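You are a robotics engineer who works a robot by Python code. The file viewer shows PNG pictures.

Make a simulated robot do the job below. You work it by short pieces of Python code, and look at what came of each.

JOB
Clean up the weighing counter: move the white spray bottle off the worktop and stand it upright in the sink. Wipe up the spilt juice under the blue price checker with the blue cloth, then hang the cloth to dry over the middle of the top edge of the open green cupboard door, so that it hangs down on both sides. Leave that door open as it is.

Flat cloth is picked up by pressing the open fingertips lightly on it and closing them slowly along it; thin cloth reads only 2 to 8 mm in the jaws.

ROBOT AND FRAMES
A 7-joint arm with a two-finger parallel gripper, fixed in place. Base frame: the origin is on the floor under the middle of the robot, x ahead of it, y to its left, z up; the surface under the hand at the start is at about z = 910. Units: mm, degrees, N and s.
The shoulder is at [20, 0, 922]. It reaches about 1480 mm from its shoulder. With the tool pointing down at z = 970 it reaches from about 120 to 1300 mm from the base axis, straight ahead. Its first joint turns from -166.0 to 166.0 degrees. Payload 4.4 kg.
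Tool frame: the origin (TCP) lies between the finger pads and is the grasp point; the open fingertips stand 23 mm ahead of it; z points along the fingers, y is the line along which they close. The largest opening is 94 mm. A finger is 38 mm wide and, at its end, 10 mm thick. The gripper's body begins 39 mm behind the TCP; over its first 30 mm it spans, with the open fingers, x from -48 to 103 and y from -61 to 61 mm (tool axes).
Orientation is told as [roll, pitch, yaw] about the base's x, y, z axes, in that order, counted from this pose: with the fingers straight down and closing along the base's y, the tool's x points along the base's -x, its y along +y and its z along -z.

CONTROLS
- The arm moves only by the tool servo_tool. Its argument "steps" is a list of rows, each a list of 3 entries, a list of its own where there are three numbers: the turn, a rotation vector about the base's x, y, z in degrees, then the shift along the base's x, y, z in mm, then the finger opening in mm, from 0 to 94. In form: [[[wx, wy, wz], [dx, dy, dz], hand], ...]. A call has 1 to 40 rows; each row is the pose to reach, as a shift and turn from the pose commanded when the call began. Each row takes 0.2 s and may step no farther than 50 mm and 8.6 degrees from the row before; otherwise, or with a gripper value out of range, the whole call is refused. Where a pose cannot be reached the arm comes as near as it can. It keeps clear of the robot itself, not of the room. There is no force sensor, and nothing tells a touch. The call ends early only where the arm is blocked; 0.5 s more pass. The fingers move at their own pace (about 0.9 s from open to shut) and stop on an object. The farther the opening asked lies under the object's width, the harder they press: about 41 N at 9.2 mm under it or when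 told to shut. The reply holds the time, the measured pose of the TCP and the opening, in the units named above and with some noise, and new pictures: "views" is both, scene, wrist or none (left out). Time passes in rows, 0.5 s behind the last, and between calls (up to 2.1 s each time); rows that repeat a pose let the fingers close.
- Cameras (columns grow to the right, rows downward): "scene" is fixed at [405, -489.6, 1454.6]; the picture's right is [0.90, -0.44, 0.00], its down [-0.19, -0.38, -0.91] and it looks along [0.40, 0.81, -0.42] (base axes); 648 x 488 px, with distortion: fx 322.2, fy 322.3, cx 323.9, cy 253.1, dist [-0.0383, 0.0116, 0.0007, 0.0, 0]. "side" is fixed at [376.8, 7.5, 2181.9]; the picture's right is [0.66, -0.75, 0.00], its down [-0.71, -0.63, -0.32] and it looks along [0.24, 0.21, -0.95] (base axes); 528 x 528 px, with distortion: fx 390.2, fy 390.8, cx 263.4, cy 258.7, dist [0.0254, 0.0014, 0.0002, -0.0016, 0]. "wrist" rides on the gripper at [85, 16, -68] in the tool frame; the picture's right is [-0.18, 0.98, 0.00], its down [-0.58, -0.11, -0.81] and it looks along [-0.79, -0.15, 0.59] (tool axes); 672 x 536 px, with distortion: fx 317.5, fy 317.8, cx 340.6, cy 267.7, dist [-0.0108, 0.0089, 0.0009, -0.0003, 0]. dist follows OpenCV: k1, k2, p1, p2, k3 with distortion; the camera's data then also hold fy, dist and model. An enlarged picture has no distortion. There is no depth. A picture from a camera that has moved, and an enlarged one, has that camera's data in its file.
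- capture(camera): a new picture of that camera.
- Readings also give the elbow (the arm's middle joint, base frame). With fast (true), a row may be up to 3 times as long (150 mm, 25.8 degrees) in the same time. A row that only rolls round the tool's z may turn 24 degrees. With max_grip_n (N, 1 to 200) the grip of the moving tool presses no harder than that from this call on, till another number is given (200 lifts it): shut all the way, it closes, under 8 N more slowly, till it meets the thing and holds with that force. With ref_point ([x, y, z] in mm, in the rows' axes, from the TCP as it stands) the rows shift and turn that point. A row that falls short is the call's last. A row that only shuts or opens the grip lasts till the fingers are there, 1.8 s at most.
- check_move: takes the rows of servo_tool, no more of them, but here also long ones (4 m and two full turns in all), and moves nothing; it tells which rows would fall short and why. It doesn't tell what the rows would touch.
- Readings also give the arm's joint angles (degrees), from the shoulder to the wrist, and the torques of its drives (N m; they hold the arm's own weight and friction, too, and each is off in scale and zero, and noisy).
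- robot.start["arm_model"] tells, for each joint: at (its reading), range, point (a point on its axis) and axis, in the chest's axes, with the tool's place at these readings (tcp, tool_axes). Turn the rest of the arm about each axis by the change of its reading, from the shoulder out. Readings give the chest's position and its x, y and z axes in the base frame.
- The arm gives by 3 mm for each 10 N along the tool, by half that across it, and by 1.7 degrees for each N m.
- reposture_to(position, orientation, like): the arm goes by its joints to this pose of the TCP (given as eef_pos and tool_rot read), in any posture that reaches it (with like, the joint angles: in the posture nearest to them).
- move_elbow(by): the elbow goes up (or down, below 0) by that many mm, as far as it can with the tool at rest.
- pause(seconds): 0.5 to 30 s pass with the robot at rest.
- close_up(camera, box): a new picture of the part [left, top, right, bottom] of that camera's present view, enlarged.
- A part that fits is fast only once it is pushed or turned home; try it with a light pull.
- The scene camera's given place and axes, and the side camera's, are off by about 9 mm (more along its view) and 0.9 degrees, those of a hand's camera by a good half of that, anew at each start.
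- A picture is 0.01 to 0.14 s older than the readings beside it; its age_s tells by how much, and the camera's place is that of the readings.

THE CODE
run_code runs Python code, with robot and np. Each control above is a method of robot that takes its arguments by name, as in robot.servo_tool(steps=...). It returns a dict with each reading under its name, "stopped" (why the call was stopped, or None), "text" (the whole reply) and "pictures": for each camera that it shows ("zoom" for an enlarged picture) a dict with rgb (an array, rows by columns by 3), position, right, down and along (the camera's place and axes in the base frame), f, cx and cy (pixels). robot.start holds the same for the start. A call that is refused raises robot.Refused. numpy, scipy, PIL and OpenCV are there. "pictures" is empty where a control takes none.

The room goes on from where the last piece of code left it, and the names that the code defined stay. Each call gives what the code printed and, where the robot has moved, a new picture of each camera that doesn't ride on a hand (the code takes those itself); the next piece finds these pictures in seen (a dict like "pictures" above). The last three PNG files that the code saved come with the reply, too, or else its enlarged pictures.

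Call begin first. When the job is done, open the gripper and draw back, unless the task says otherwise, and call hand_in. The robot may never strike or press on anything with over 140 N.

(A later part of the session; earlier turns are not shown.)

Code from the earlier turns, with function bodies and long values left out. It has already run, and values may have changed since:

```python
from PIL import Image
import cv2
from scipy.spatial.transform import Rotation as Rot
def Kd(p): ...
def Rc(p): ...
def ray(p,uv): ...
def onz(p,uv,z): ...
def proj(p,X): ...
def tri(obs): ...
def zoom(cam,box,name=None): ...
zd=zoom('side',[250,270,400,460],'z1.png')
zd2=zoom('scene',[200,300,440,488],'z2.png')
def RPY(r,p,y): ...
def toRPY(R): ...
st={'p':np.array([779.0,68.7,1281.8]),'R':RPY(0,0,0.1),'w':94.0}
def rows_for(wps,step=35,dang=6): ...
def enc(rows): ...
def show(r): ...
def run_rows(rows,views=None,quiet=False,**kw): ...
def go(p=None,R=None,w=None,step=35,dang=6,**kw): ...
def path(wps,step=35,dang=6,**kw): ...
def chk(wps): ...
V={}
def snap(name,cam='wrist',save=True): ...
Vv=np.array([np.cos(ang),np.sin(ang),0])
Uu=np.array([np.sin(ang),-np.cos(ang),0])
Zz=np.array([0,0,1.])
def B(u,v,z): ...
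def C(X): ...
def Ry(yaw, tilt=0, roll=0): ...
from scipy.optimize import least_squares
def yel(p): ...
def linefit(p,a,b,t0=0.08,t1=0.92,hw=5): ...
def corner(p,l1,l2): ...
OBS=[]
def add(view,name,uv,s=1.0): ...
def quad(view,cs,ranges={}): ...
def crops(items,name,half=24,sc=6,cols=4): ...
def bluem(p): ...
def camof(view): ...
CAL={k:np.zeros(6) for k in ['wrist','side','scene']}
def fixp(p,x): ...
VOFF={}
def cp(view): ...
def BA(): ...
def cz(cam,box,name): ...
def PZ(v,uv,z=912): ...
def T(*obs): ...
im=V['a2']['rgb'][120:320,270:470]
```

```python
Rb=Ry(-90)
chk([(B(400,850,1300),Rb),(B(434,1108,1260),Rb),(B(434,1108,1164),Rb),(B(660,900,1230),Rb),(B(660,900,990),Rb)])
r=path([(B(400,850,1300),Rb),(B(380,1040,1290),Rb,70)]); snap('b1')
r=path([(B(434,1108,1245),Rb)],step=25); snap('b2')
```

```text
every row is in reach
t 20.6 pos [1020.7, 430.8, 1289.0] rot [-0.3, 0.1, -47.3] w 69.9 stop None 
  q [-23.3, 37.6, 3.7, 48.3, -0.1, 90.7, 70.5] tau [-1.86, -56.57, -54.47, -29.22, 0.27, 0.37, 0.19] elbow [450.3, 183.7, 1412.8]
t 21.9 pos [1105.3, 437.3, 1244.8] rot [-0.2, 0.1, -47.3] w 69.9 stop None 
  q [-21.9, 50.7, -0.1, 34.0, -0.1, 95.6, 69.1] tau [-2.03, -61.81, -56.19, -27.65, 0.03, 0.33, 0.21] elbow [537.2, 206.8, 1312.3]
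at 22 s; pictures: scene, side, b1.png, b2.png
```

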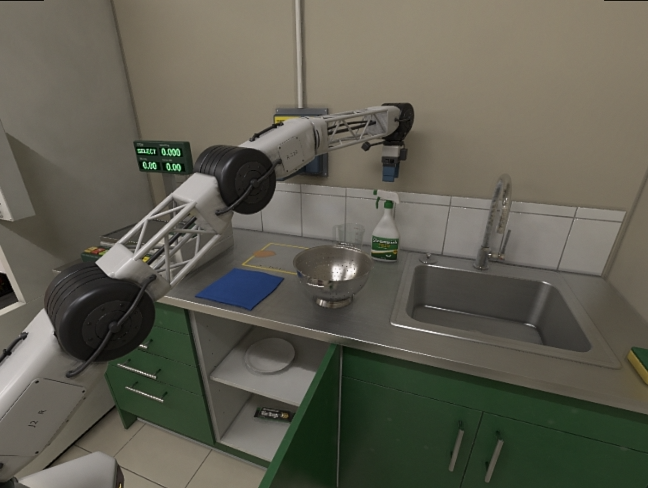

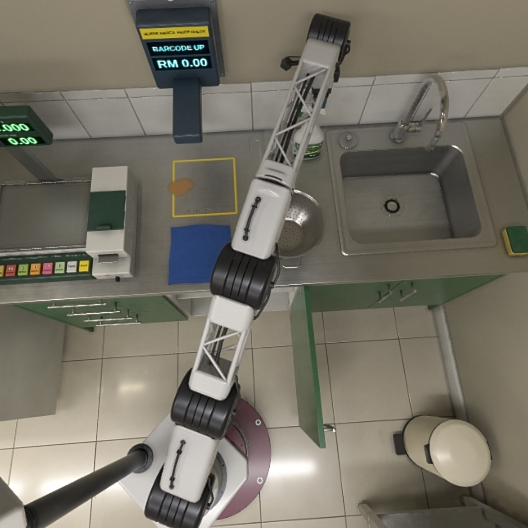

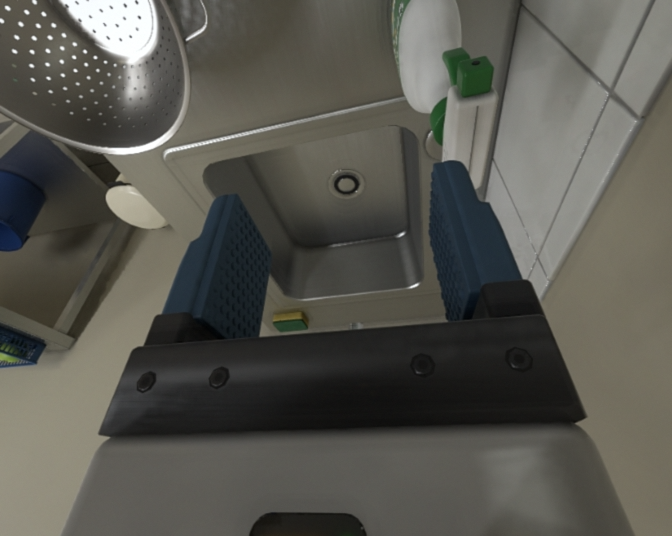

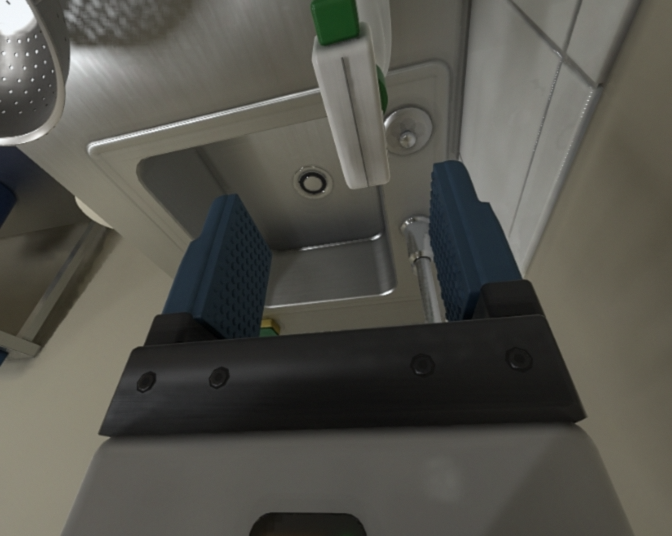

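```python
add('b1','drain',(346,184),.6);add('b2','drain',(312.5,182.3),.6);add('b2','plug',(407.5,140),.8)
add('b1','seam0',(477.5,107),1.);add('b2','seam0',(345,58),1.);add('bs','seam0',(167,99),2.5)
add('b2','seam1',(366,176),1.5);add('bs','seam1',(278,97),2.5)
P=BA()
z=P['seam0'][2]
print([PZ('b2',uv,z) for uv in [(345,58),(366,176),(321,45),(365,36),(351,188),(388,181)]])
print('sink',[PZ('b1',uv,914) for uv in [(207,166),(402,126),(422,284),(285,298)]])
print('sink floor',[PZ('b1',uv,P['drain'][2]) for uv in [(243,160),(297,247),(404,232),(390,130)]])
crops([('b1',(477.5,107)),('b2',(345,58)),('b2',(366,176)),('b1',(346,184)),('b2',(312.5,182.3)),('b2',(407.5,140))],'c.png',cols=3)
```

```text
cost 23.773847549585405 226
wrist [-0.47, -0.53, -4.8, 0.43, 0.04, 0.02]
side [-4.56, -0.53, 8.0, 0.28, -0.15, -0.14]
scene [-2.72, -1.23, 15.59, -0.73, 0.19, 0.13]
cBL [569.  607.  917.9] C [-55.9 830.1 917.9] sd [1.3 1.9 3.1]
cBR [708.4 458.4 915. ] C [147.8 830.7 915. ] sd [1.2 1.3 2.8]
cFL [418.4 467.6 914.6] C [-56.7 624.9 914.6] sd [1.5 2.2 3.4]
cFR [558.1 319.1 915.8] C [147.3 625.8 915.8] sd [1.1 1.1 2.7]
cap [1103.8  435.7 1131.9] C [ 434.1 1104.4 1131.9] sd [2.8 2.4 3.2]
drain [1250.5   83.   740.5] C [792.1 971.2 740.5] sd [2.  1.7 4. ]
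noz [1075.1  477.1 1171.2] C [ 384.3 1111.7 1171.2] sd [2.4 2.4 3. ]
plug [1257.   357.3  933.9] C [ 595.9 1163.   933.9] sd [1.7 1.4 3.2]
seam0 [1085.2  471.4 1180.2] C [ 395.3 1115.2 1180.2] sd [1.3 1.2 2.9]
seam1 [1128.2  427.  1174. ] C [ 457.2 1116.4 1174. ] sd [2.  2.  3.6]
trig [1079.4  468.3 1113.4] C [ 393.7 1108.8 1113.4] sd [2.4 2.1 3. ]
yBL [761.5 788.5 913.1] C [ -57.3 1094.6  913.1] sd [1.4 1.7 2.7]
yBR [919.  630.7 913. ] C [ 165.5 1102.3  913. ] sd [1.4 1.5 2.7]
yFL [603.5 631.5 913.1] C [-50.3 872.  913.1] sd [1.1 1.4 2.7]
yFR [760.7 473.8 913.1] C [172.2 879.5 913.1] sd [1.1 1.1 2.7]
[array([ 395.3, 1115.2, 1180.2]), array([ 451.2, 1116.3, 1180.2]), array([ 389.5, 1107.3, 1180.2]), array([ 389.7, 1123.5, 1180.2]), array([ 457.5, 1107.4, 1180.2]), array([ 456.4, 1127.2, 1180.2])]
sink [array([571.5, 775.1, 914. ]), array([ 560.6, 1095.9,  914. ]), array([1004.1, 1131.4,  914. ]), array([1008.6,  761.1,  914. ])]
sink floor [array([681.5, 753.7, 740.5]), array([1002. ,  782.1,  740.5]), array([ 992.9, 1105.2,  740.5]), array([ 670.2, 1086.1,  740.5])]
at 22 s; pictures: c.png
```

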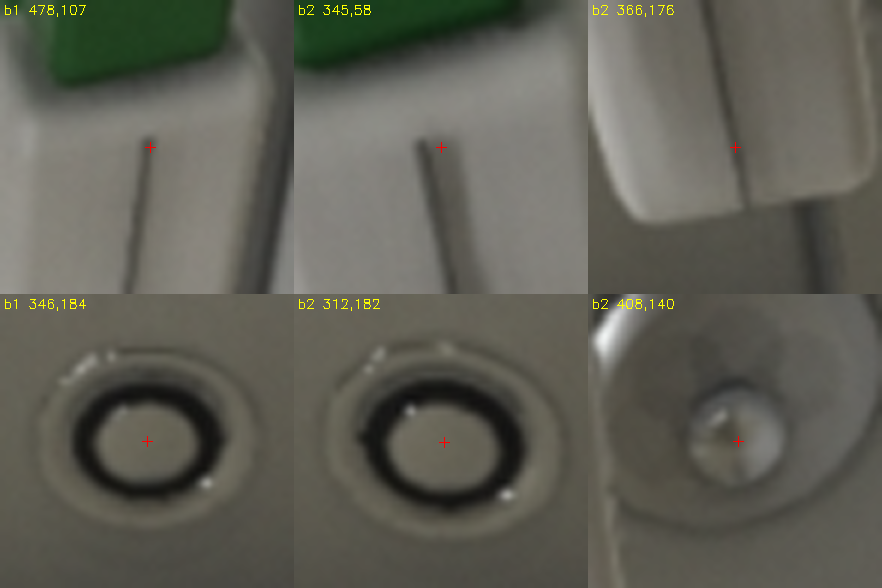

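```python
Rb=Ry(-89)
r=path([(B(435,1116,1225),Rb,64),(B(435,1116,1165),Rb)],step=15); snap('b3')
cz('scene',[340,150,440,275],'bc2');
```

```text
t 23.5 pos [1112.7, 443.1, 1165.6] rot [-0.2, 0.0, -46.0] w 64.1 stop None 
  q [-22.0, 49.4, 3.4, 38.7, -0.1, 88.7, 68.0] tau [-1.08, -63.76, -59.26, -29.71, 0.14, 0.31, 0.24] elbow [536.1, 207.2, 1307.7]
at 23 s; pictures: scene, side, b3.png, bc2.png
```

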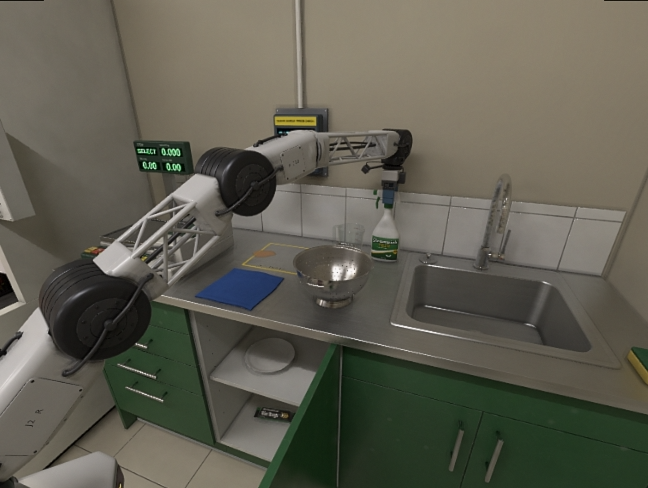

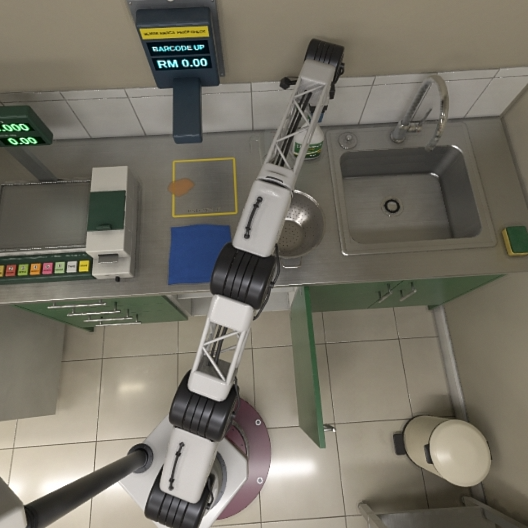

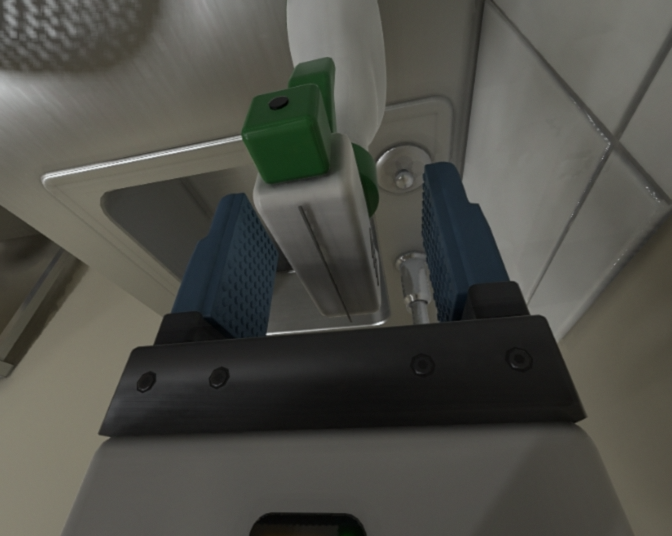

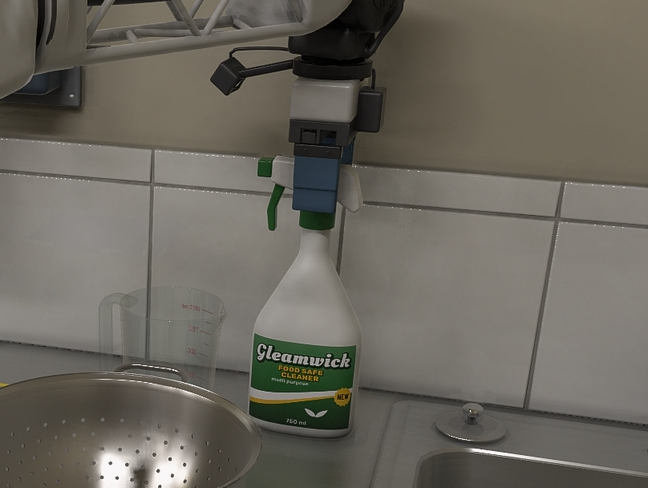

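```python
print(T(('b3',(300,206)),('b2',(343,56.5)),('b1',(477.5,105.5))))
r=run_rows([(st['p'].copy(),st['R'],w) for w in [50,40,32,28,24,20,14,8,0,0]])
snap('b4')
r=go(st['p']+[0,0,30],step=8); snap('b5'); cz('scene',[340,150,440,275],'bc3');
```

```text
(array([ 393.6, 1114.4, 1182.8]), [0.3, 0.4, 0.5])
t 26.0 pos [1112.6, 443.0, 1165.5] rot [-0.1, 0.0, -45.9] w 23.8 stop None 
  q [-22.0, 49.3, 3.4, 38.8, 0.0, 88.5, 68.0] tau [-2.32, -64.09, -58.53, -29.86, 0.14, -0.01, 0.27] elbow [536.5, 205.7, 1308.8]
t 27.3 pos [1114.0, 442.6, 1194.3] rot [-0.1, -0.1, -45.9] w 23.8 stop None 
  q [-22.0, 50.4, 1.9, 36.2, -0.1, 91.5, 68.0] tau [-1.76, -72.11, -67.36, -34.75, 0.18, 0.47, 0.39] elbow [534.1, 208.7, 1306.1]
at 27 s; pictures: scene, side, b4.png, b5.png, bc3.png
```

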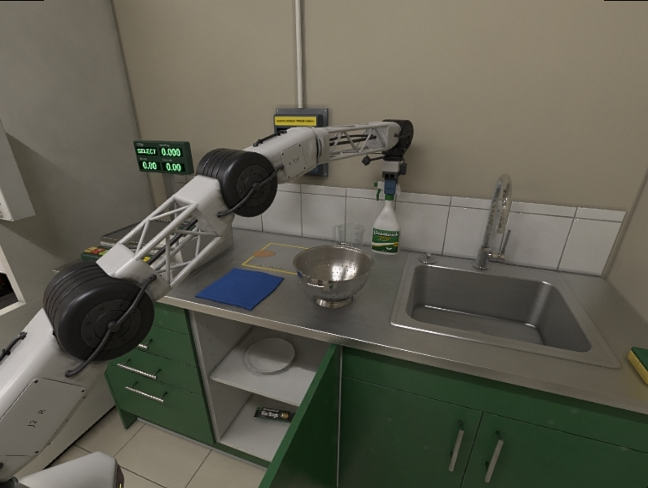

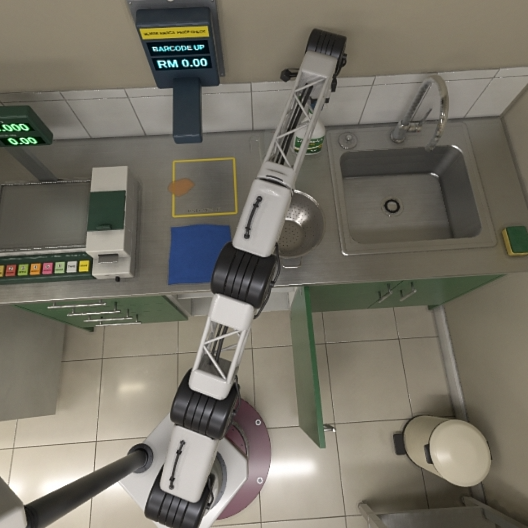

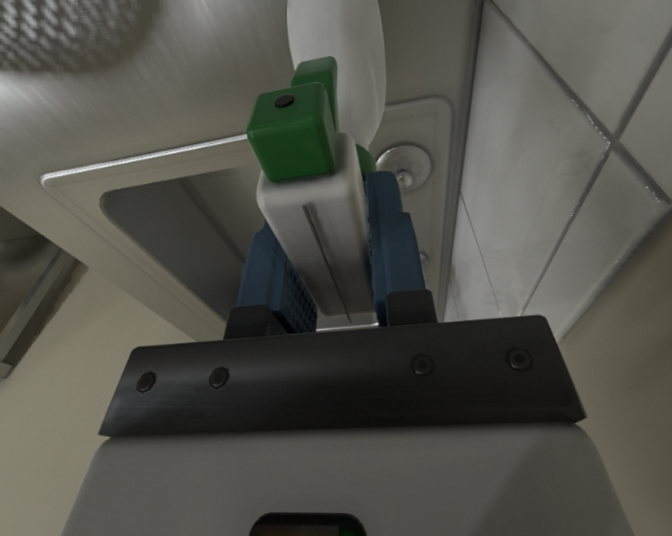

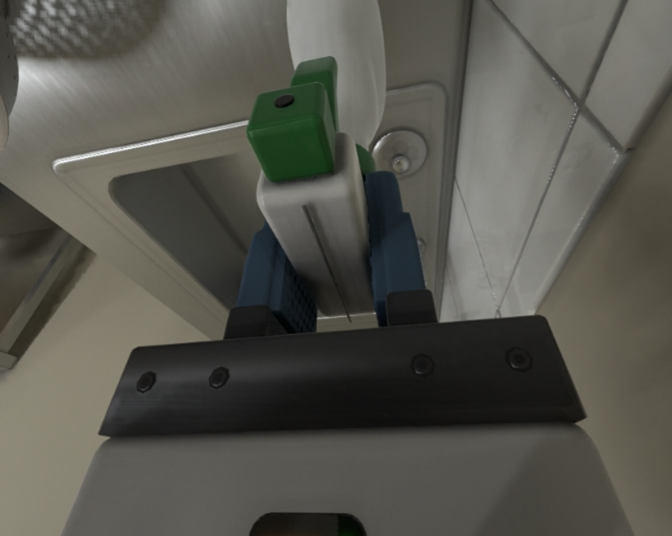

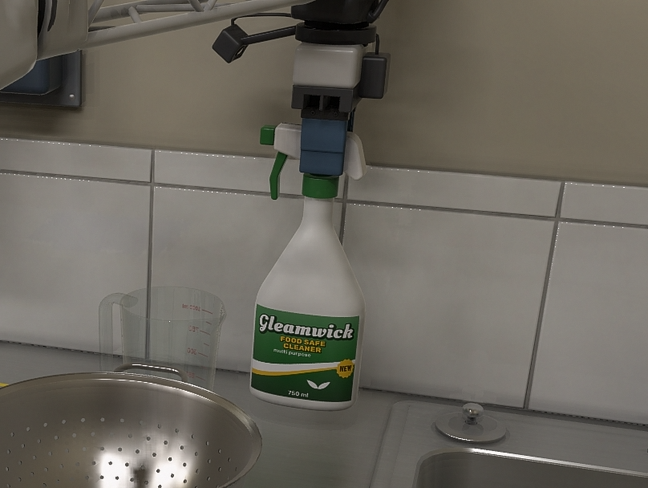

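```python
r=path([(B(435,1112,1235),Rb),(B(520,1050,1235),Rb),(B(672,880,1235),Rb)],step=18)
r=path([(B(672,880,1100),Rb),(B(672,880,1025),Rb)],step=15); snap('b6'); cz('scene',[380,170,620,380],'bc4');
```

```text
t 32.0 pos [1100.6, 106.9, 1234.5] rot [-0.1, -0.1, -45.9] w 23.8 stop None 
  q [-5.7, 35.5, 7.2, 52.0, -0.1, 85.4, 51.6] tau [-2.0, -62.46, -64.04, -34.61, 0.16, 0.27, 0.32] elbow [479.1, 44.0, 1413.2]
t 35.3 pos [1100.7, 108.6, 1025.2] rot [-0.1, 0.0, -45.9] w 23.8 stop None 
  q [-5.7, 36.8, 11.7, 62.7, -0.1, 68.9, 51.7] tau [-0.55, -64.47, -65.16, -33.46, 0.18, 0.16, 0.22] elbow [506.1, 47.3, 1378.3]
at 35 s; pictures: scene, side, b6.png, bc4.png
```

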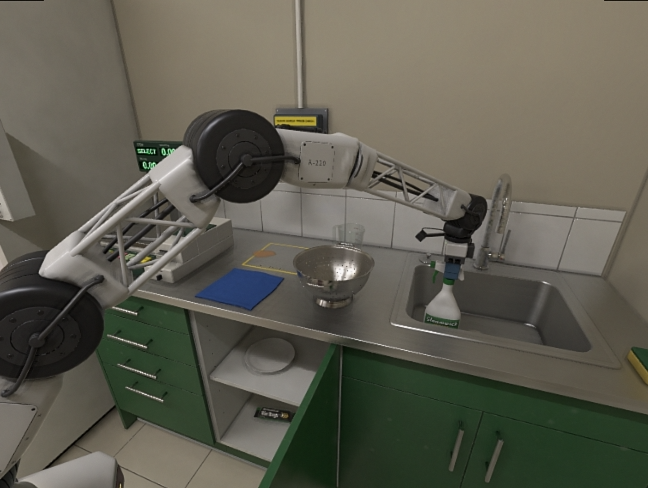

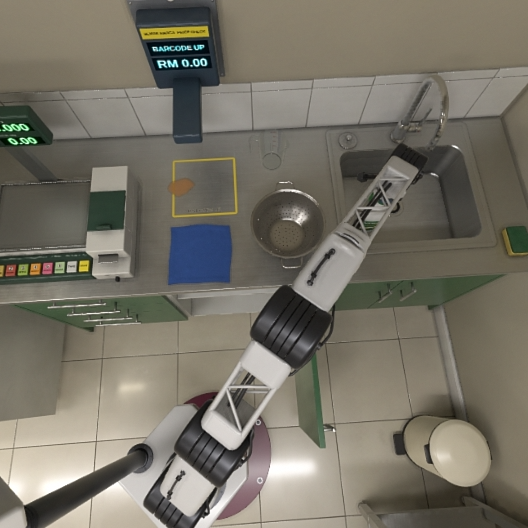

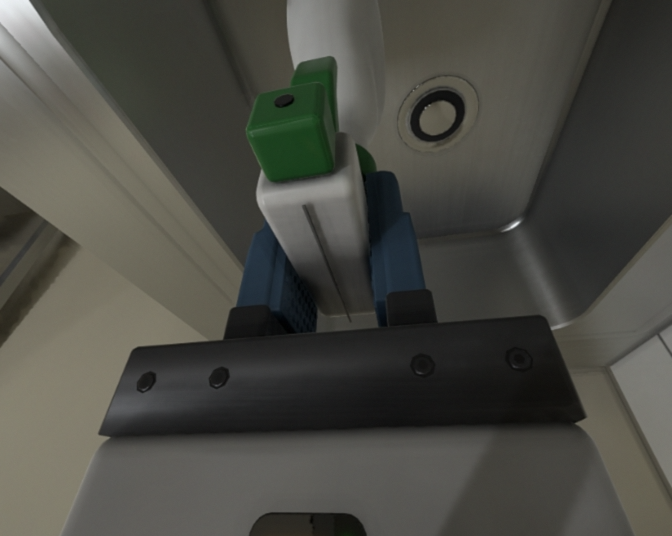

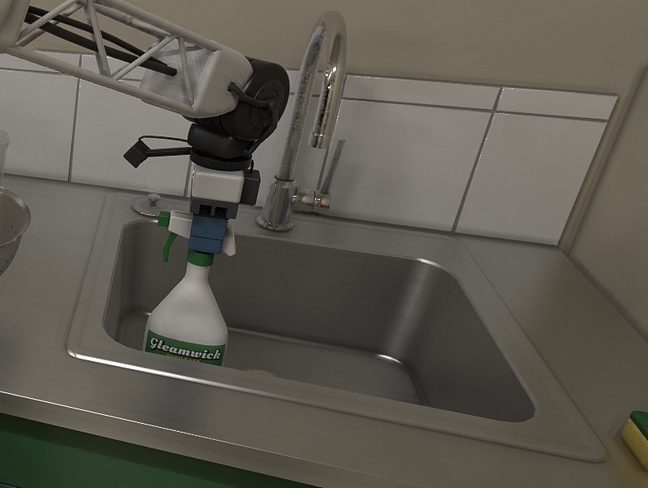

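```python
add('b6','drain',(437.5,115.5),.8)
print(T(('b6',(437.5,115.5)),('b1',(346,184)),('b2',(312.5,182.3)),('a2',(144.3,62.8)),('w0',(381,199.5))))
base=None
for z in [1015,1009,1005,1002,999,996,993,990,987,984]:
    r=go(B(672,880,z),step=4,quiet=True); tq=np.array(r['joint torques'])
    print(z,r['eef_pos'],r['tool_rot'],tq[1:6])
    if base is None: base=tq
    if (tq-base)[1:4].sum()>14: break
```

```text
(array([791.6, 971.4, 740.4]), [1.8, 0.4, 0.3, 1.1, 0.3])
1015 [1102.0, 108.9, 1013.8] [-0.1, 0.0, -45.9] [-65.1 -64.4 -33.    0.2   0.3]
1009 [1102.8, 108.1, 1007.5] [-0.1, 0.0, -45.9] [-64.9 -64.6 -32.6   0.1   0.2]
1005 [1101.7, 107.9, 1003.8] [-0.1, 0.0, -45.9] [-65.2 -66.9 -34.2   0.1   0.1]
1002 [1101.1, 108.7, 1002.2] [-0.1, 0.0, -45.9] [-65.2 -65.9 -33.2   0.1   0.4]
999 [1101.9, 107.9, 997.5] [-0.1, 0.0, -45.9] [-64.8 -66.3 -34.    0.1   0.2]
996 [1101.5, 108.0, 994.5] [-0.1, -0.1, -45.9] [-65.5 -67.1 -33.9   0.2   0.3]
993 [1101.7, 107.9, 994.4] [0.0, 0.0, -45.9] [-60.  -59.6 -29.6   0.2   0.1]
990 [1101.8, 107.9, 994.4] [-0.1, 0.0, -45.9] [-53.4 -52.5 -26.2   0.   -0.2]
at 40 s; pictures: scene, side
```

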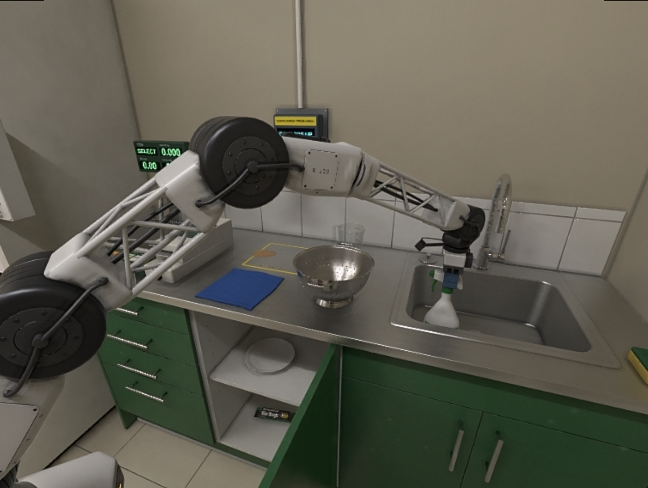

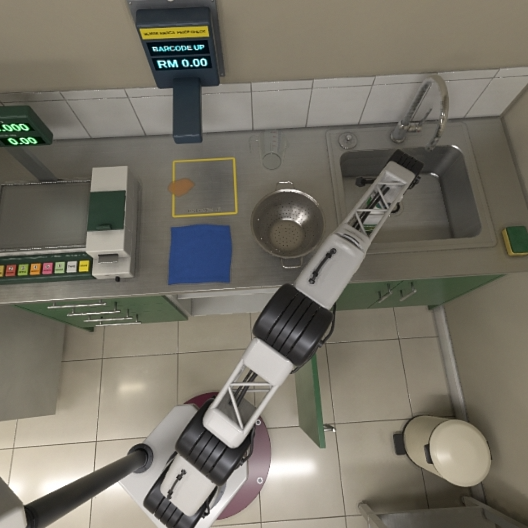

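```python
r=go(B(672,880,993),step=4,quiet=True)
r=run_rows([(st['p'].copy(),st['R'],w) for w in [10,18,23,27,32,40,50,64,64]])
r=go(B(672,880,1080),step=15); snap('b7')
r=path([(B(660,860,1200),Rb),(B(560,800,1270),Rb)]); snap('b8'); cz('scene',[380,170,620,380],'bc4');
```

```text
t 43.7 pos [1101.9, 108.2, 991.6] rot [0.0, -0.1, -45.9] w 64.0 stop None 
  q [-5.7, 37.3, 12.7, 63.3, -0.1, 66.6, 51.7] tau [-1.74, -58.15, -57.34, -28.47, 0.21, 0.23, 0.16] elbow [511.3, 49.0, 1370.4]
t 45.4 pos [1101.8, 107.7, 1078.5] rot [0.0, -0.1, -45.9] w 64.0 stop None 
  q [-5.7, 36.0, 10.3, 61.0, -0.1, 72.6, 51.6] tau [-1.88, -56.85, -57.24, -29.27, 0.2, 0.43, 0.31] elbow [493.3, 46.9, 1394.1]
t 47.5 pos [965.4, 133.8, 1268.6] rot [0.1, -0.2, -46.0] w 64.0 stop None 
  q [-8.1, 20.8, 9.1, 70.1, -0.1, 79.7, 54.1] tau [-0.81, -47.24, -51.97, -29.16, 0.17, 0.29, 0.19] elbow [348.6, 47.8, 1507.9]
at 47 s; pictures: scene, side, b7.png, b8.png, bc4.png
```

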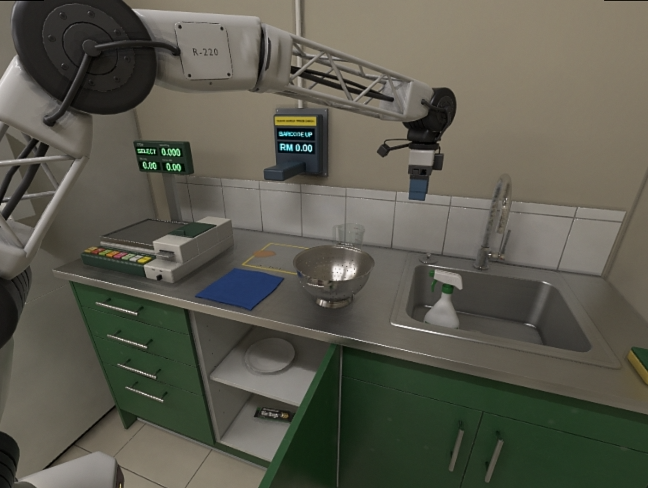

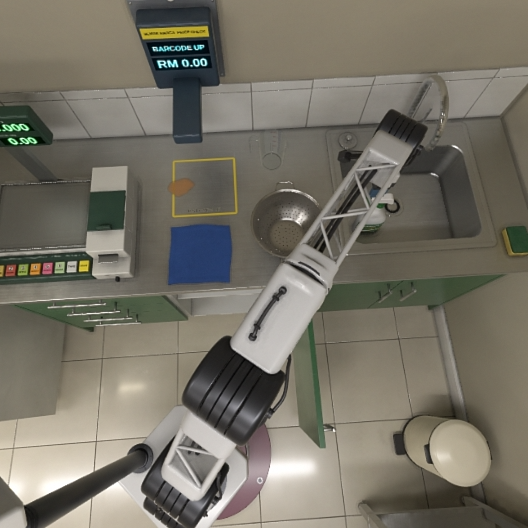

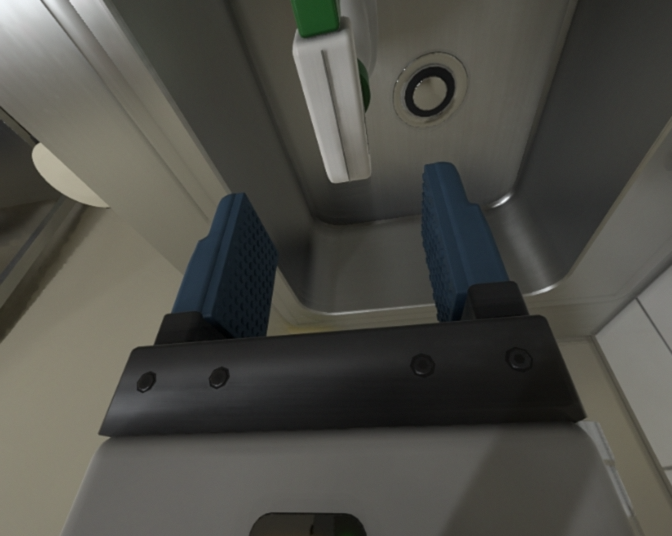

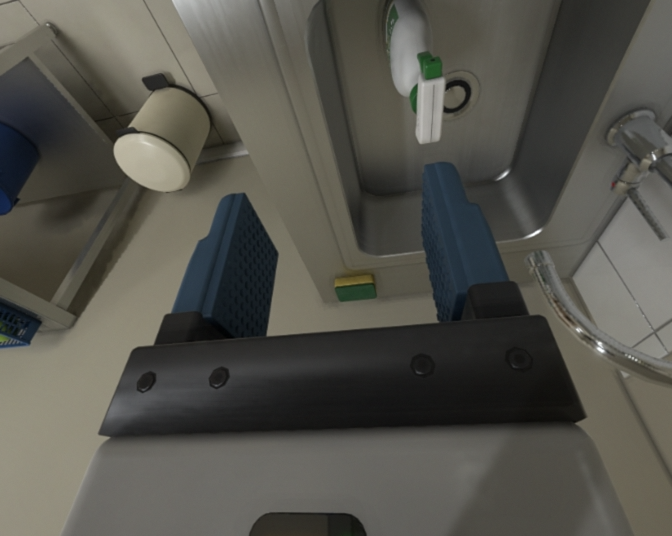

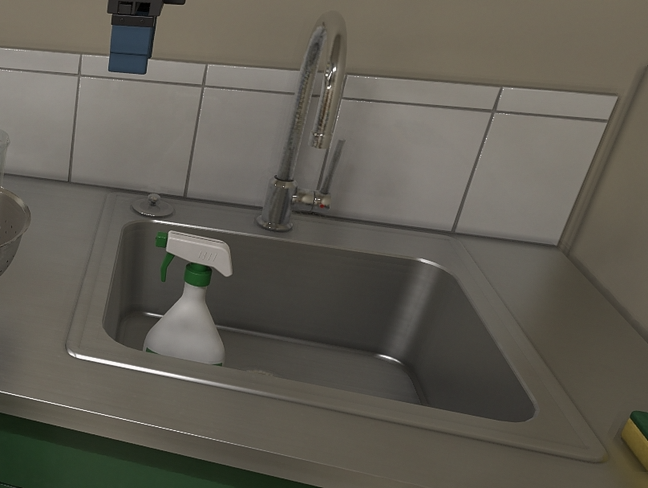

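```python
r=path([(B(450,600,1250),Ry(-45,-10),94),(B(380,330,1120),Ry(0,-25))]); snap('d1')
r=path([(B(440,330,1080),Ry(10,-30))]); snap('d2')
r=path([(B(290,330,1080),Ry(-15,-30))]); snap('d3')
```

```text
t 51.3 pos [500.1, -52.5, 1120.5] rot [0.1, 24.8, 43.0] w 93.7 stop None 
  q [0.3, -14.6, 18.4, 119.4, -17.2, 76.0, -36.2] tau [-2.53, -16.09, -33.54, -25.64, -0.22, 0.79, 0.31] elbow [8.3, -1.7, 1583.2]
t 52.3 pos [540.9, -97.7, 1080.5] rot [0.0, 29.9, 53.1] w 93.7 stop None 
  q [2.8, -9.7, 20.4, 117.3, -25.7, 71.8, -43.4] tau [-1.83, -20.3, -36.51, -24.76, -0.49, 0.98, 0.25] elbow [72.3, -2.4, 1578.7]
t 53.6 pos [437.4, 11.2, 1078.9] rot [-0.4, 30.0, 27.7] w 93.7 stop None 
  q [-6.5, -16.4, 20.7, 124.1, -11.2, 80.0, -16.8] tau [-1.76, -13.52, -32.34, -24.58, -0.21, 1.16, 0.21] elbow [0.4, -1.8, 1577.0]
at 54 s; pictures: scene, side, d1.png, d2.png, d3.png
```

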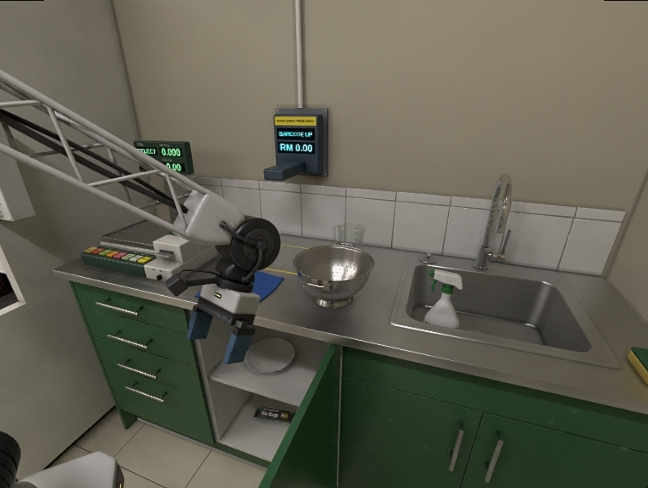

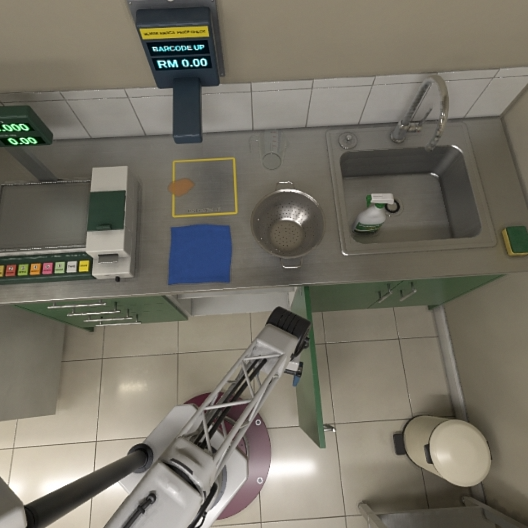

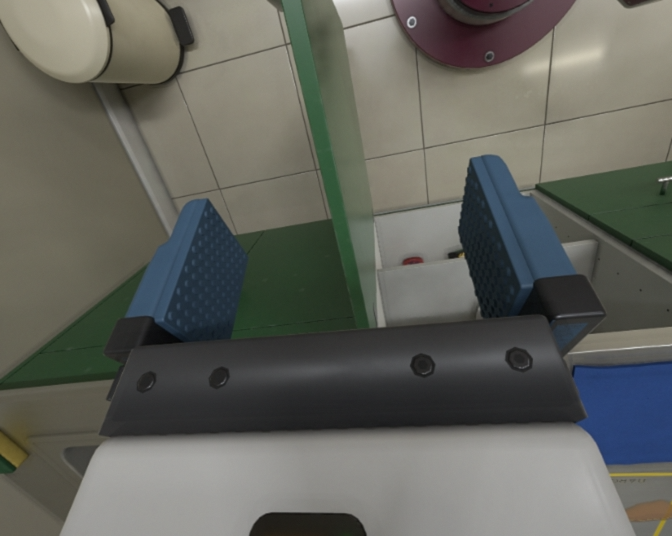

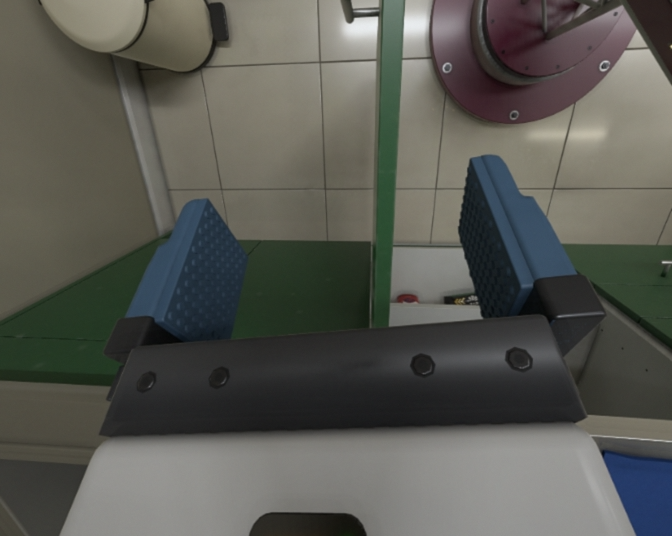

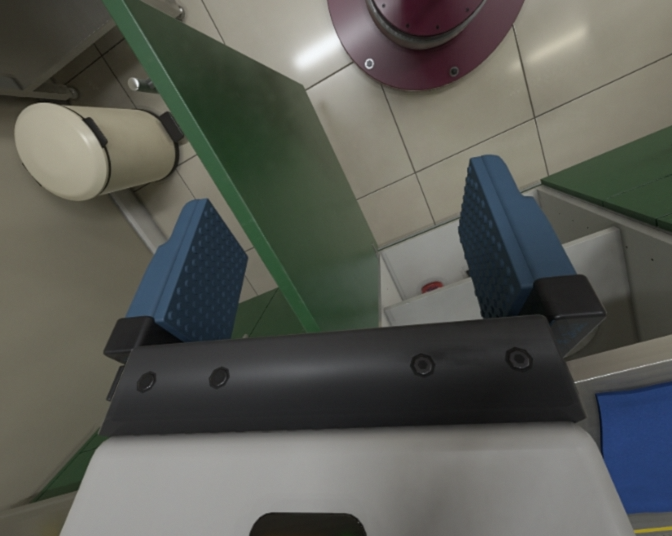

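```python
V['zd']=zd;V['zd2']=zd2
for z in [860,870,880]:
    print(z)
    print(' d1',[PZ('d1',uv,z) for uv in [(282,0),(301,0),(356,328),(368,327)]])
    print(' d2',[PZ('d2',uv,z) for uv in [(383,0),(405,0),(375,326),(389,326)]])
    print(' d3',[PZ('d3',uv,z) for uv in [(103,0),(123,0),(306,331),(319,330)]])
    print(' a7',[PZ('a7',uv,z) for uv in [(169,204),(173,197),(456,303),(461,297)]])
    print(' zd',[PZ('zd',uv,z) for uv in [(250,495),(265,494),(207,42)]])
    print(' zd2',[PZ('zd2',uv,z) for uv in [(353,110),(367,113),(164,487),(195,487)]])
r=path([(B(150,520,1150),Ry(0,0)),(B(0,720,1100),Ry(0,15))]); snap('e1')
r=path([(B(-20,780,1090),Ry(25,15))]); snap('e2')
```

```text
860
 d1 [array([432.8, 197.5, 860. ]), array([415.7, 200.7, 860. ]), array([421.3, 582.4, 860. ]), array([403.6, 582.4, 860. ])]
 d2 [array([430.1, 194.5, 860. ]), array([412.4, 194.7, 860. ]), array([417.5, 511.8, 860. ]), array([400.5, 510.5, 860. ])]
 d3 [array([439.8, 108.8, 860. ]), array([423.3, 116.6, 860. ]), array([428. , 481.1, 860. ]), array([411.7, 485.4, 860. ])]
 a7 [array([437.6, 106.6, 860. ]), array([423.1, 111.6, 860. ]), array([419.9, 622.7, 860. ]), array([405.9, 624.6, 860. ])]
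 zd [array([416.7, 110.9, 860. ]), array([433.2, 111.4, 860. ]), array([403.3, 621.5, 860. ])]
 zd2 [array([391.7, 636.9, 860. ]), array([407.4, 637.9, 860. ]), array([403.2, 239.5, 860. ]), array([422.3, 247. , 860. ])]
870
 d1 [array([430.9, 199.8, 870. ]), array([414.3, 202.9, 870. ]), array([419.7, 574.1, 870. ]), array([402.5, 574.1, 870. ])]
 d2 [array([430.1, 197.3, 870. ]), array([413. , 197.4, 870. ]), array([417.9, 504.9, 870. ]), array([401.5, 503.6, 870. ])]
 d3 [array([434.3, 114.6, 870. ]), array([418.3, 122.1, 870. ]), array([422.8, 475.3, 870. ]), array([407.1, 479.5, 870. ])]
 a7 [array([432.9, 112. , 870. ]), array([418.7, 116.9, 870. ]), array([415.5, 617.7, 870. ]), array([401.9, 619.6, 870. ])]
 zd [array([415.4, 112.3, 870. ]), array([431.7, 112.7, 870. ]), array([402.1, 619. , 870. ])]
 zd2 [array([395.7, 625.7, 870. ]), array([411.1, 626.6, 870. ]), array([407., 235., 870.]), array([425.8, 242.4, 870. ])]
880
 d1 [array([429.1, 202. , 880. ]), array([412.9, 205. , 880. ]), array([418.2, 565.8, 880. ]), array([401.4, 565.7, 880. ])]
 d2 [array([430.2, 200. , 880. ]), array([413.6, 200.2, 880. ]), array([418.4, 497.9, 880. ]), array([402.5, 496.6, 880. ])]
 d3 [array([428.8, 120.3, 880. ]), array([413.3, 127.6, 880. ]), array([417.7, 469.5, 880. ]), array([402.4, 473.6, 880. ])]
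 a7 [array([428.2, 117.4, 880. ]), array([414.3, 122.2, 880. ]), array([411.2, 612.7, 880. ]), array([397.8, 614.5, 880. ])]
 zd [array([414.1, 113.6, 880. ]), array([430.3, 114. , 880. ]), array([400.9, 616.4, 880. ])]
 zd2 [array([399.7, 614.5, 880. ]), array([414.8, 615.4, 880. ]), array([410.8, 230.6, 880. ]), array([429.3, 237.8, 880. ])]
t 57.3 pos [527.3, 491.2, 1101.7] rot [0.1, -14.8, 43.1] w 93.7 stop None 
  q [-44.2, -5.9, 22.6, 105.9, -0.5, 42.6, 1.4] tau [-1.14, -25.87, -41.01, -26.36, 0.09, -0.07, 0.29] elbow [98.9, 76.9, 1566.9]
t 58.7 pos [557.3, 546.9, 1090.1] rot [-0.1, -14.8, 67.9] w 93.7 stop None 
  q [-44.2, -0.2, 22.6, 100.1, 8.6, 44.1, -29.2] tau [-1.39, -31.25, -43.37, -26.49, 0.19, -0.07, 0.43] elbow [142.1, 119.6, 1553.1]
at 59 s; pictures: scene, side, e1.png, e2.png
```

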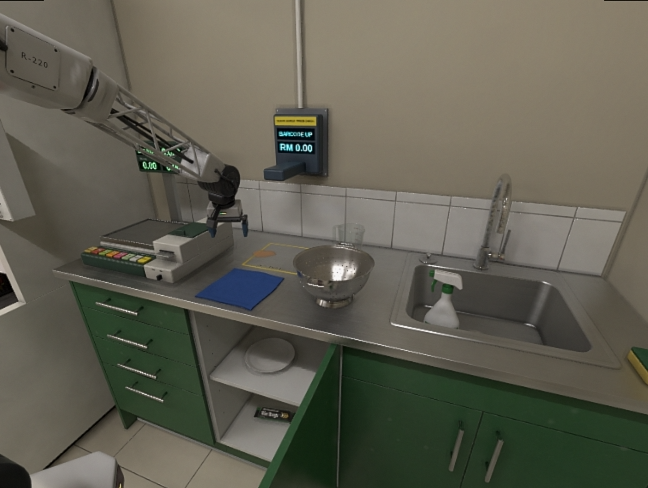

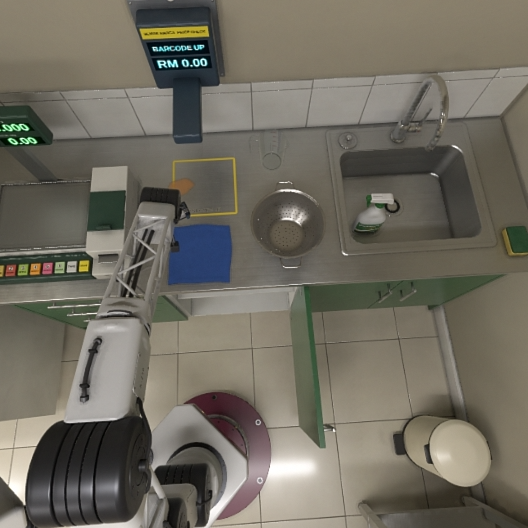

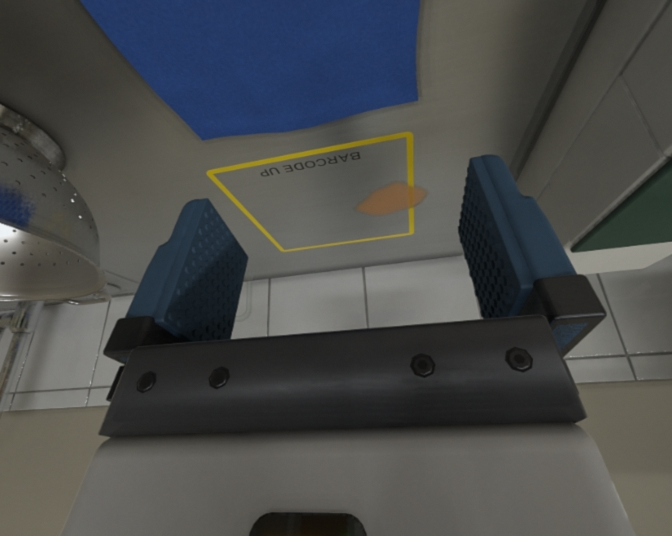

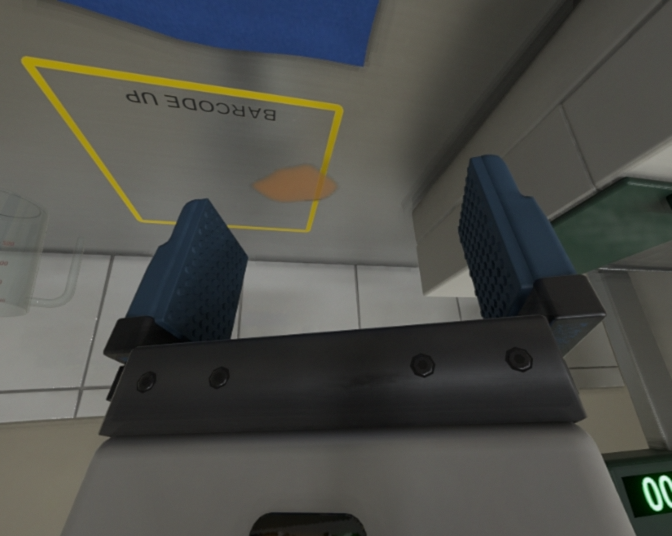

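```python
cz('side',[130,60,230,160],'ks'); cz('scene',[190,120,340,233],'kc')
print('scale',[PZ('e2',uv) for uv in [(414,210),(575,5)]],PZ('e1',(605,3)))
print('scale top',T(('a7s',(128,167)),('a7c',(231,219))),T(('a7s',(128,252)),('a7c',(179,245))))
print('colander',[PZ('a7s',uv,1040) for uv in [(252,223),(324,223),(288,188),(288,257)]], T(('zs',(223,335)),('zc',(268,290))))
def ortho(view,u0,u1,v0,v1,z=912,sc=2):
    p=cp(view); uu,vv=np.meshgrid(np.arange(u0,u1,1/sc),np.arange(v1,v0,-1/sc))
    X=uu[...,None]*Uu+vv[...,None]*Vv+z*Zz
    q=proj(p,X.reshape(-1,3)).reshape(*uu.shape,2).astype(np.float32)
    im=cv2.remap(p['rgb'],q[...,0],q[...,1],cv2.INTER_CUBIC)
    for u in range(int(np.ceil(u0/50))*50,u1,50):
        x=int((u-u0)*sc); cv2.line(im,(x,0),(x,8),(255,0,0),1); cv2.putText(im,str(u),(x+2,18),0,0.35,(255,255,0),1)
    for v in range(int(np.ceil(v0/50))*50,v1,50):
        y=int((v1-v)*sc); cv2.line(im,(0,y),(8,y),(255,0,0),1); cv2.putText(im,str(v),(10,y+4),0,0.35,(255,255,0),1)
    return im
Image.fromarray(np.hstack([ortho(v,-150,200,600,1130,sc=1.4) for v in ['e2','a4']])).save('c.png')
```

```text
scale [array([-190.5, 1013.1,  912. ]), array([-177.9,  764.3,  912. ])] [-178.6  782.3  912. ]
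scale top (array([-175.1,  996.5, 1038.7]), [0.8, 0.8]) (array([-151.3,  692.6, 1048.3]), [1.8, 1.8])
colander [array([ 229.,  782., 1040.]), array([ 456.6,  774.8, 1040. ]), array([ 349.2,  902.1, 1040. ]), array([ 336.9,  665.2, 1040. ])] (array([ 217.9,  789.5, 1008.7]), [11.6, 11.6])
at 59 s; pictures: ks.png, kc.png, c.png
```

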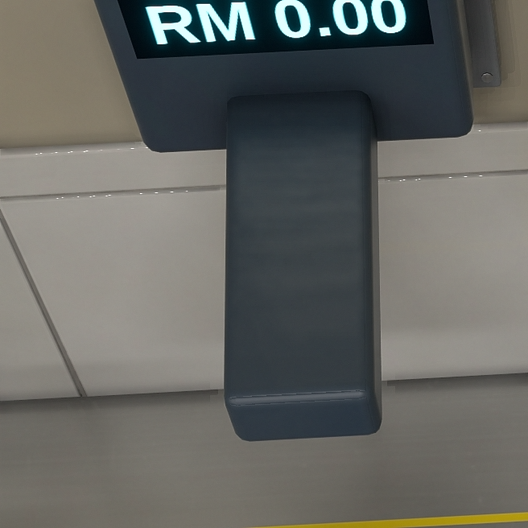

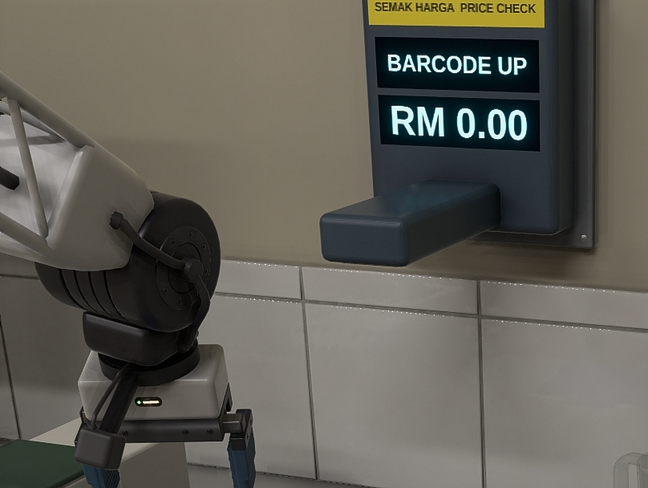

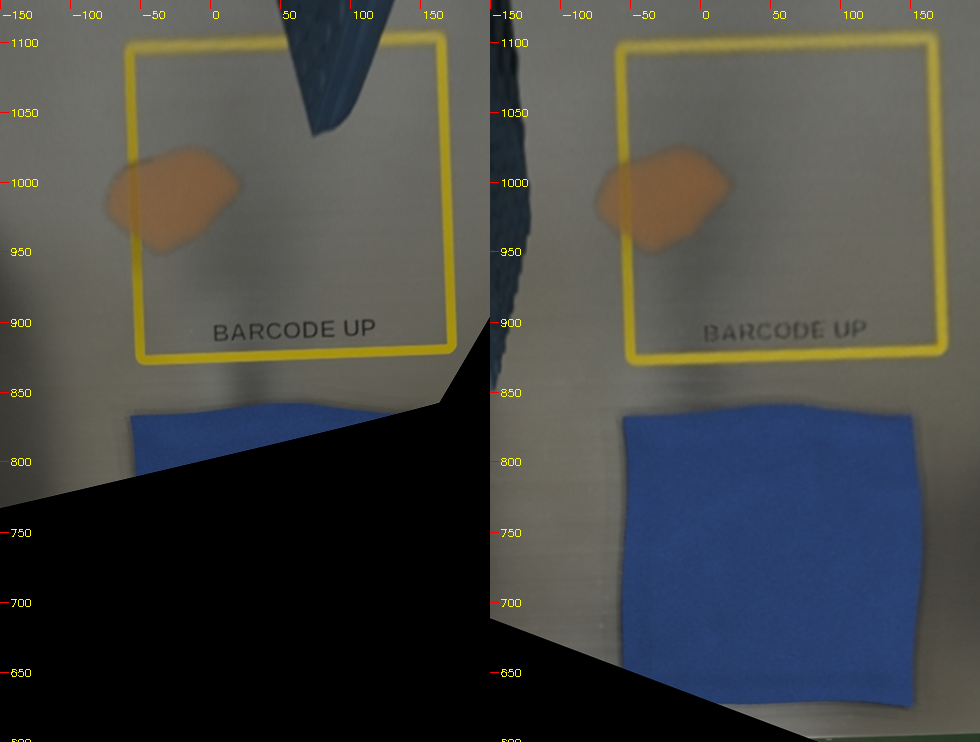

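```python
print(T(('ks',(243,439)),('kc',(324,259))),T(('ks',(378,431)),('kc',(405,266))),T(('ks',(468,135)),('kc',(556,234))))
Rc0=Ry(0)
r=path([(B(48,730,1020),Rc0,70),(B(48,730,955),Rc0)],step=20); snap('f1')
base=np.array(r['joint torques'])
for z in [948,944,941,939,937,935,933,931]:
    r=go(B(48,730,z),step=4,quiet=True); tq=np.array(r['joint torques'])
    print(z,C(r['eef_pos']),r['tool_rot'],tq[1:6])
    if (tq-base)[1:4].sum()>6 and r['eef_pos'][2]-z>0.8: break
snap('f2');
```

```text
(array([  22.5,  954.2, 1220.6]), [0.1, 0.1]) (array([  95.1,  957.9, 1219.6]), [0.1, 0.1]) (array([ 143.2, 1160.5, 1213.4]), [1.2, 1.2])
t 61.0 pos [567.9, 461.9, 953.7] rot [0.0, 0.3, 43.0] w 69.7 stop None 
  q [-40.2, 3.6, 26.5, 103.7, 0.2, 46.4, -2.9] tau [-1.18, -33.66, -44.69, -22.98, 0.17, 0.42, 0.22] elbow [198.1, 153.4, 1528.3]
948 [ 49.  729.1 946.9] [0.0, 0.2, 43.0] [-32.9 -44.5 -23.1   0.1   0.3]
944 [ 48.6 730.3 944. ] [0.0, 0.2, 43.0] [-33.7 -44.  -23.5   0.1   0.2]
941 [ 48.4 730.5 939.7] [0.0, 0.2, 43.0] [-33.7 -45.3 -23.3   0.1   0.3]
939 [ 48.9 729.7 937.8] [0.0, 0.2, 43.0] [-33.5 -44.3 -22.9   0.1   0.3]
937 [ 48.5 730.2 937.9] [0.0, 0.2, 43.0] [-31.4 -42.  -22.4  -0.1   0.1]
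935 [ 48.4 730.2 937.4] [0.0, 0.2, 43.0] [-29.2 -40.3 -21.2  -0.1  -0.1]
at 64 s; pictures: scene, side, f1.png, f2.png
```

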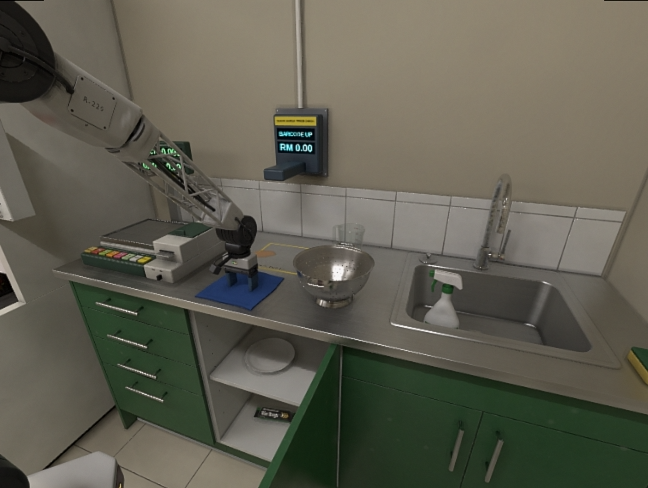

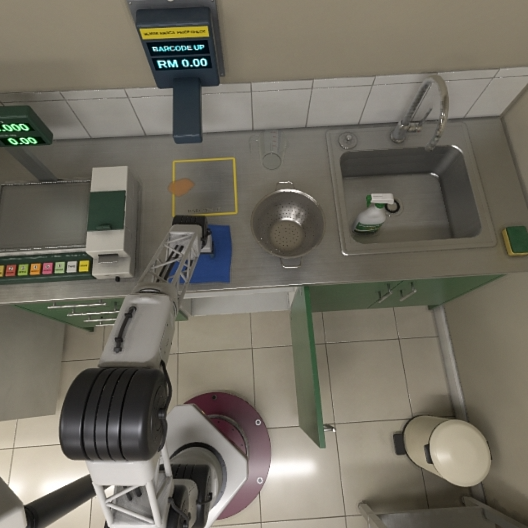

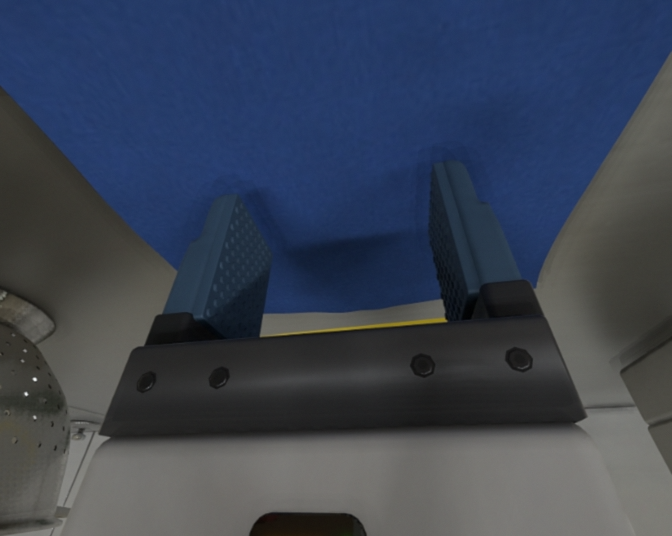

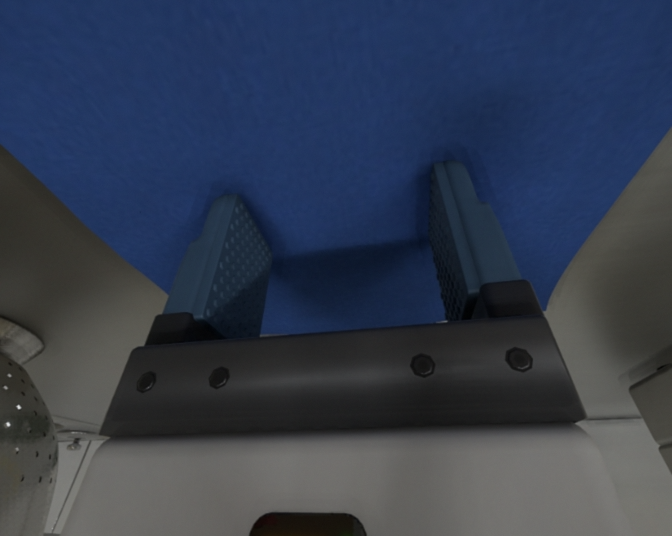

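```python
r=run_rows([(st['p'].copy(),st['R'],w) for w in list(np.arange(66,-1,-3.3))+[0,0,0]])
snap('f3'); cz('scene',[180,220,320,330],'fc');
```

```text
t 77.4 pos [567.4, 462.7, 937.6] rot [-0.3, -0.1, 42.8] w 6.7 stop None 
  q [-40.3, 4.2, 27.2, 103.9, -0.4, 44.6, -2.3] tau [-1.39, -30.32, -40.48, -21.44, 0.06, 0.18, 0.3] elbow [203.5, 158.9, 1523.0]
at 77 s; pictures: scene, side, f3.png, fc.png
```

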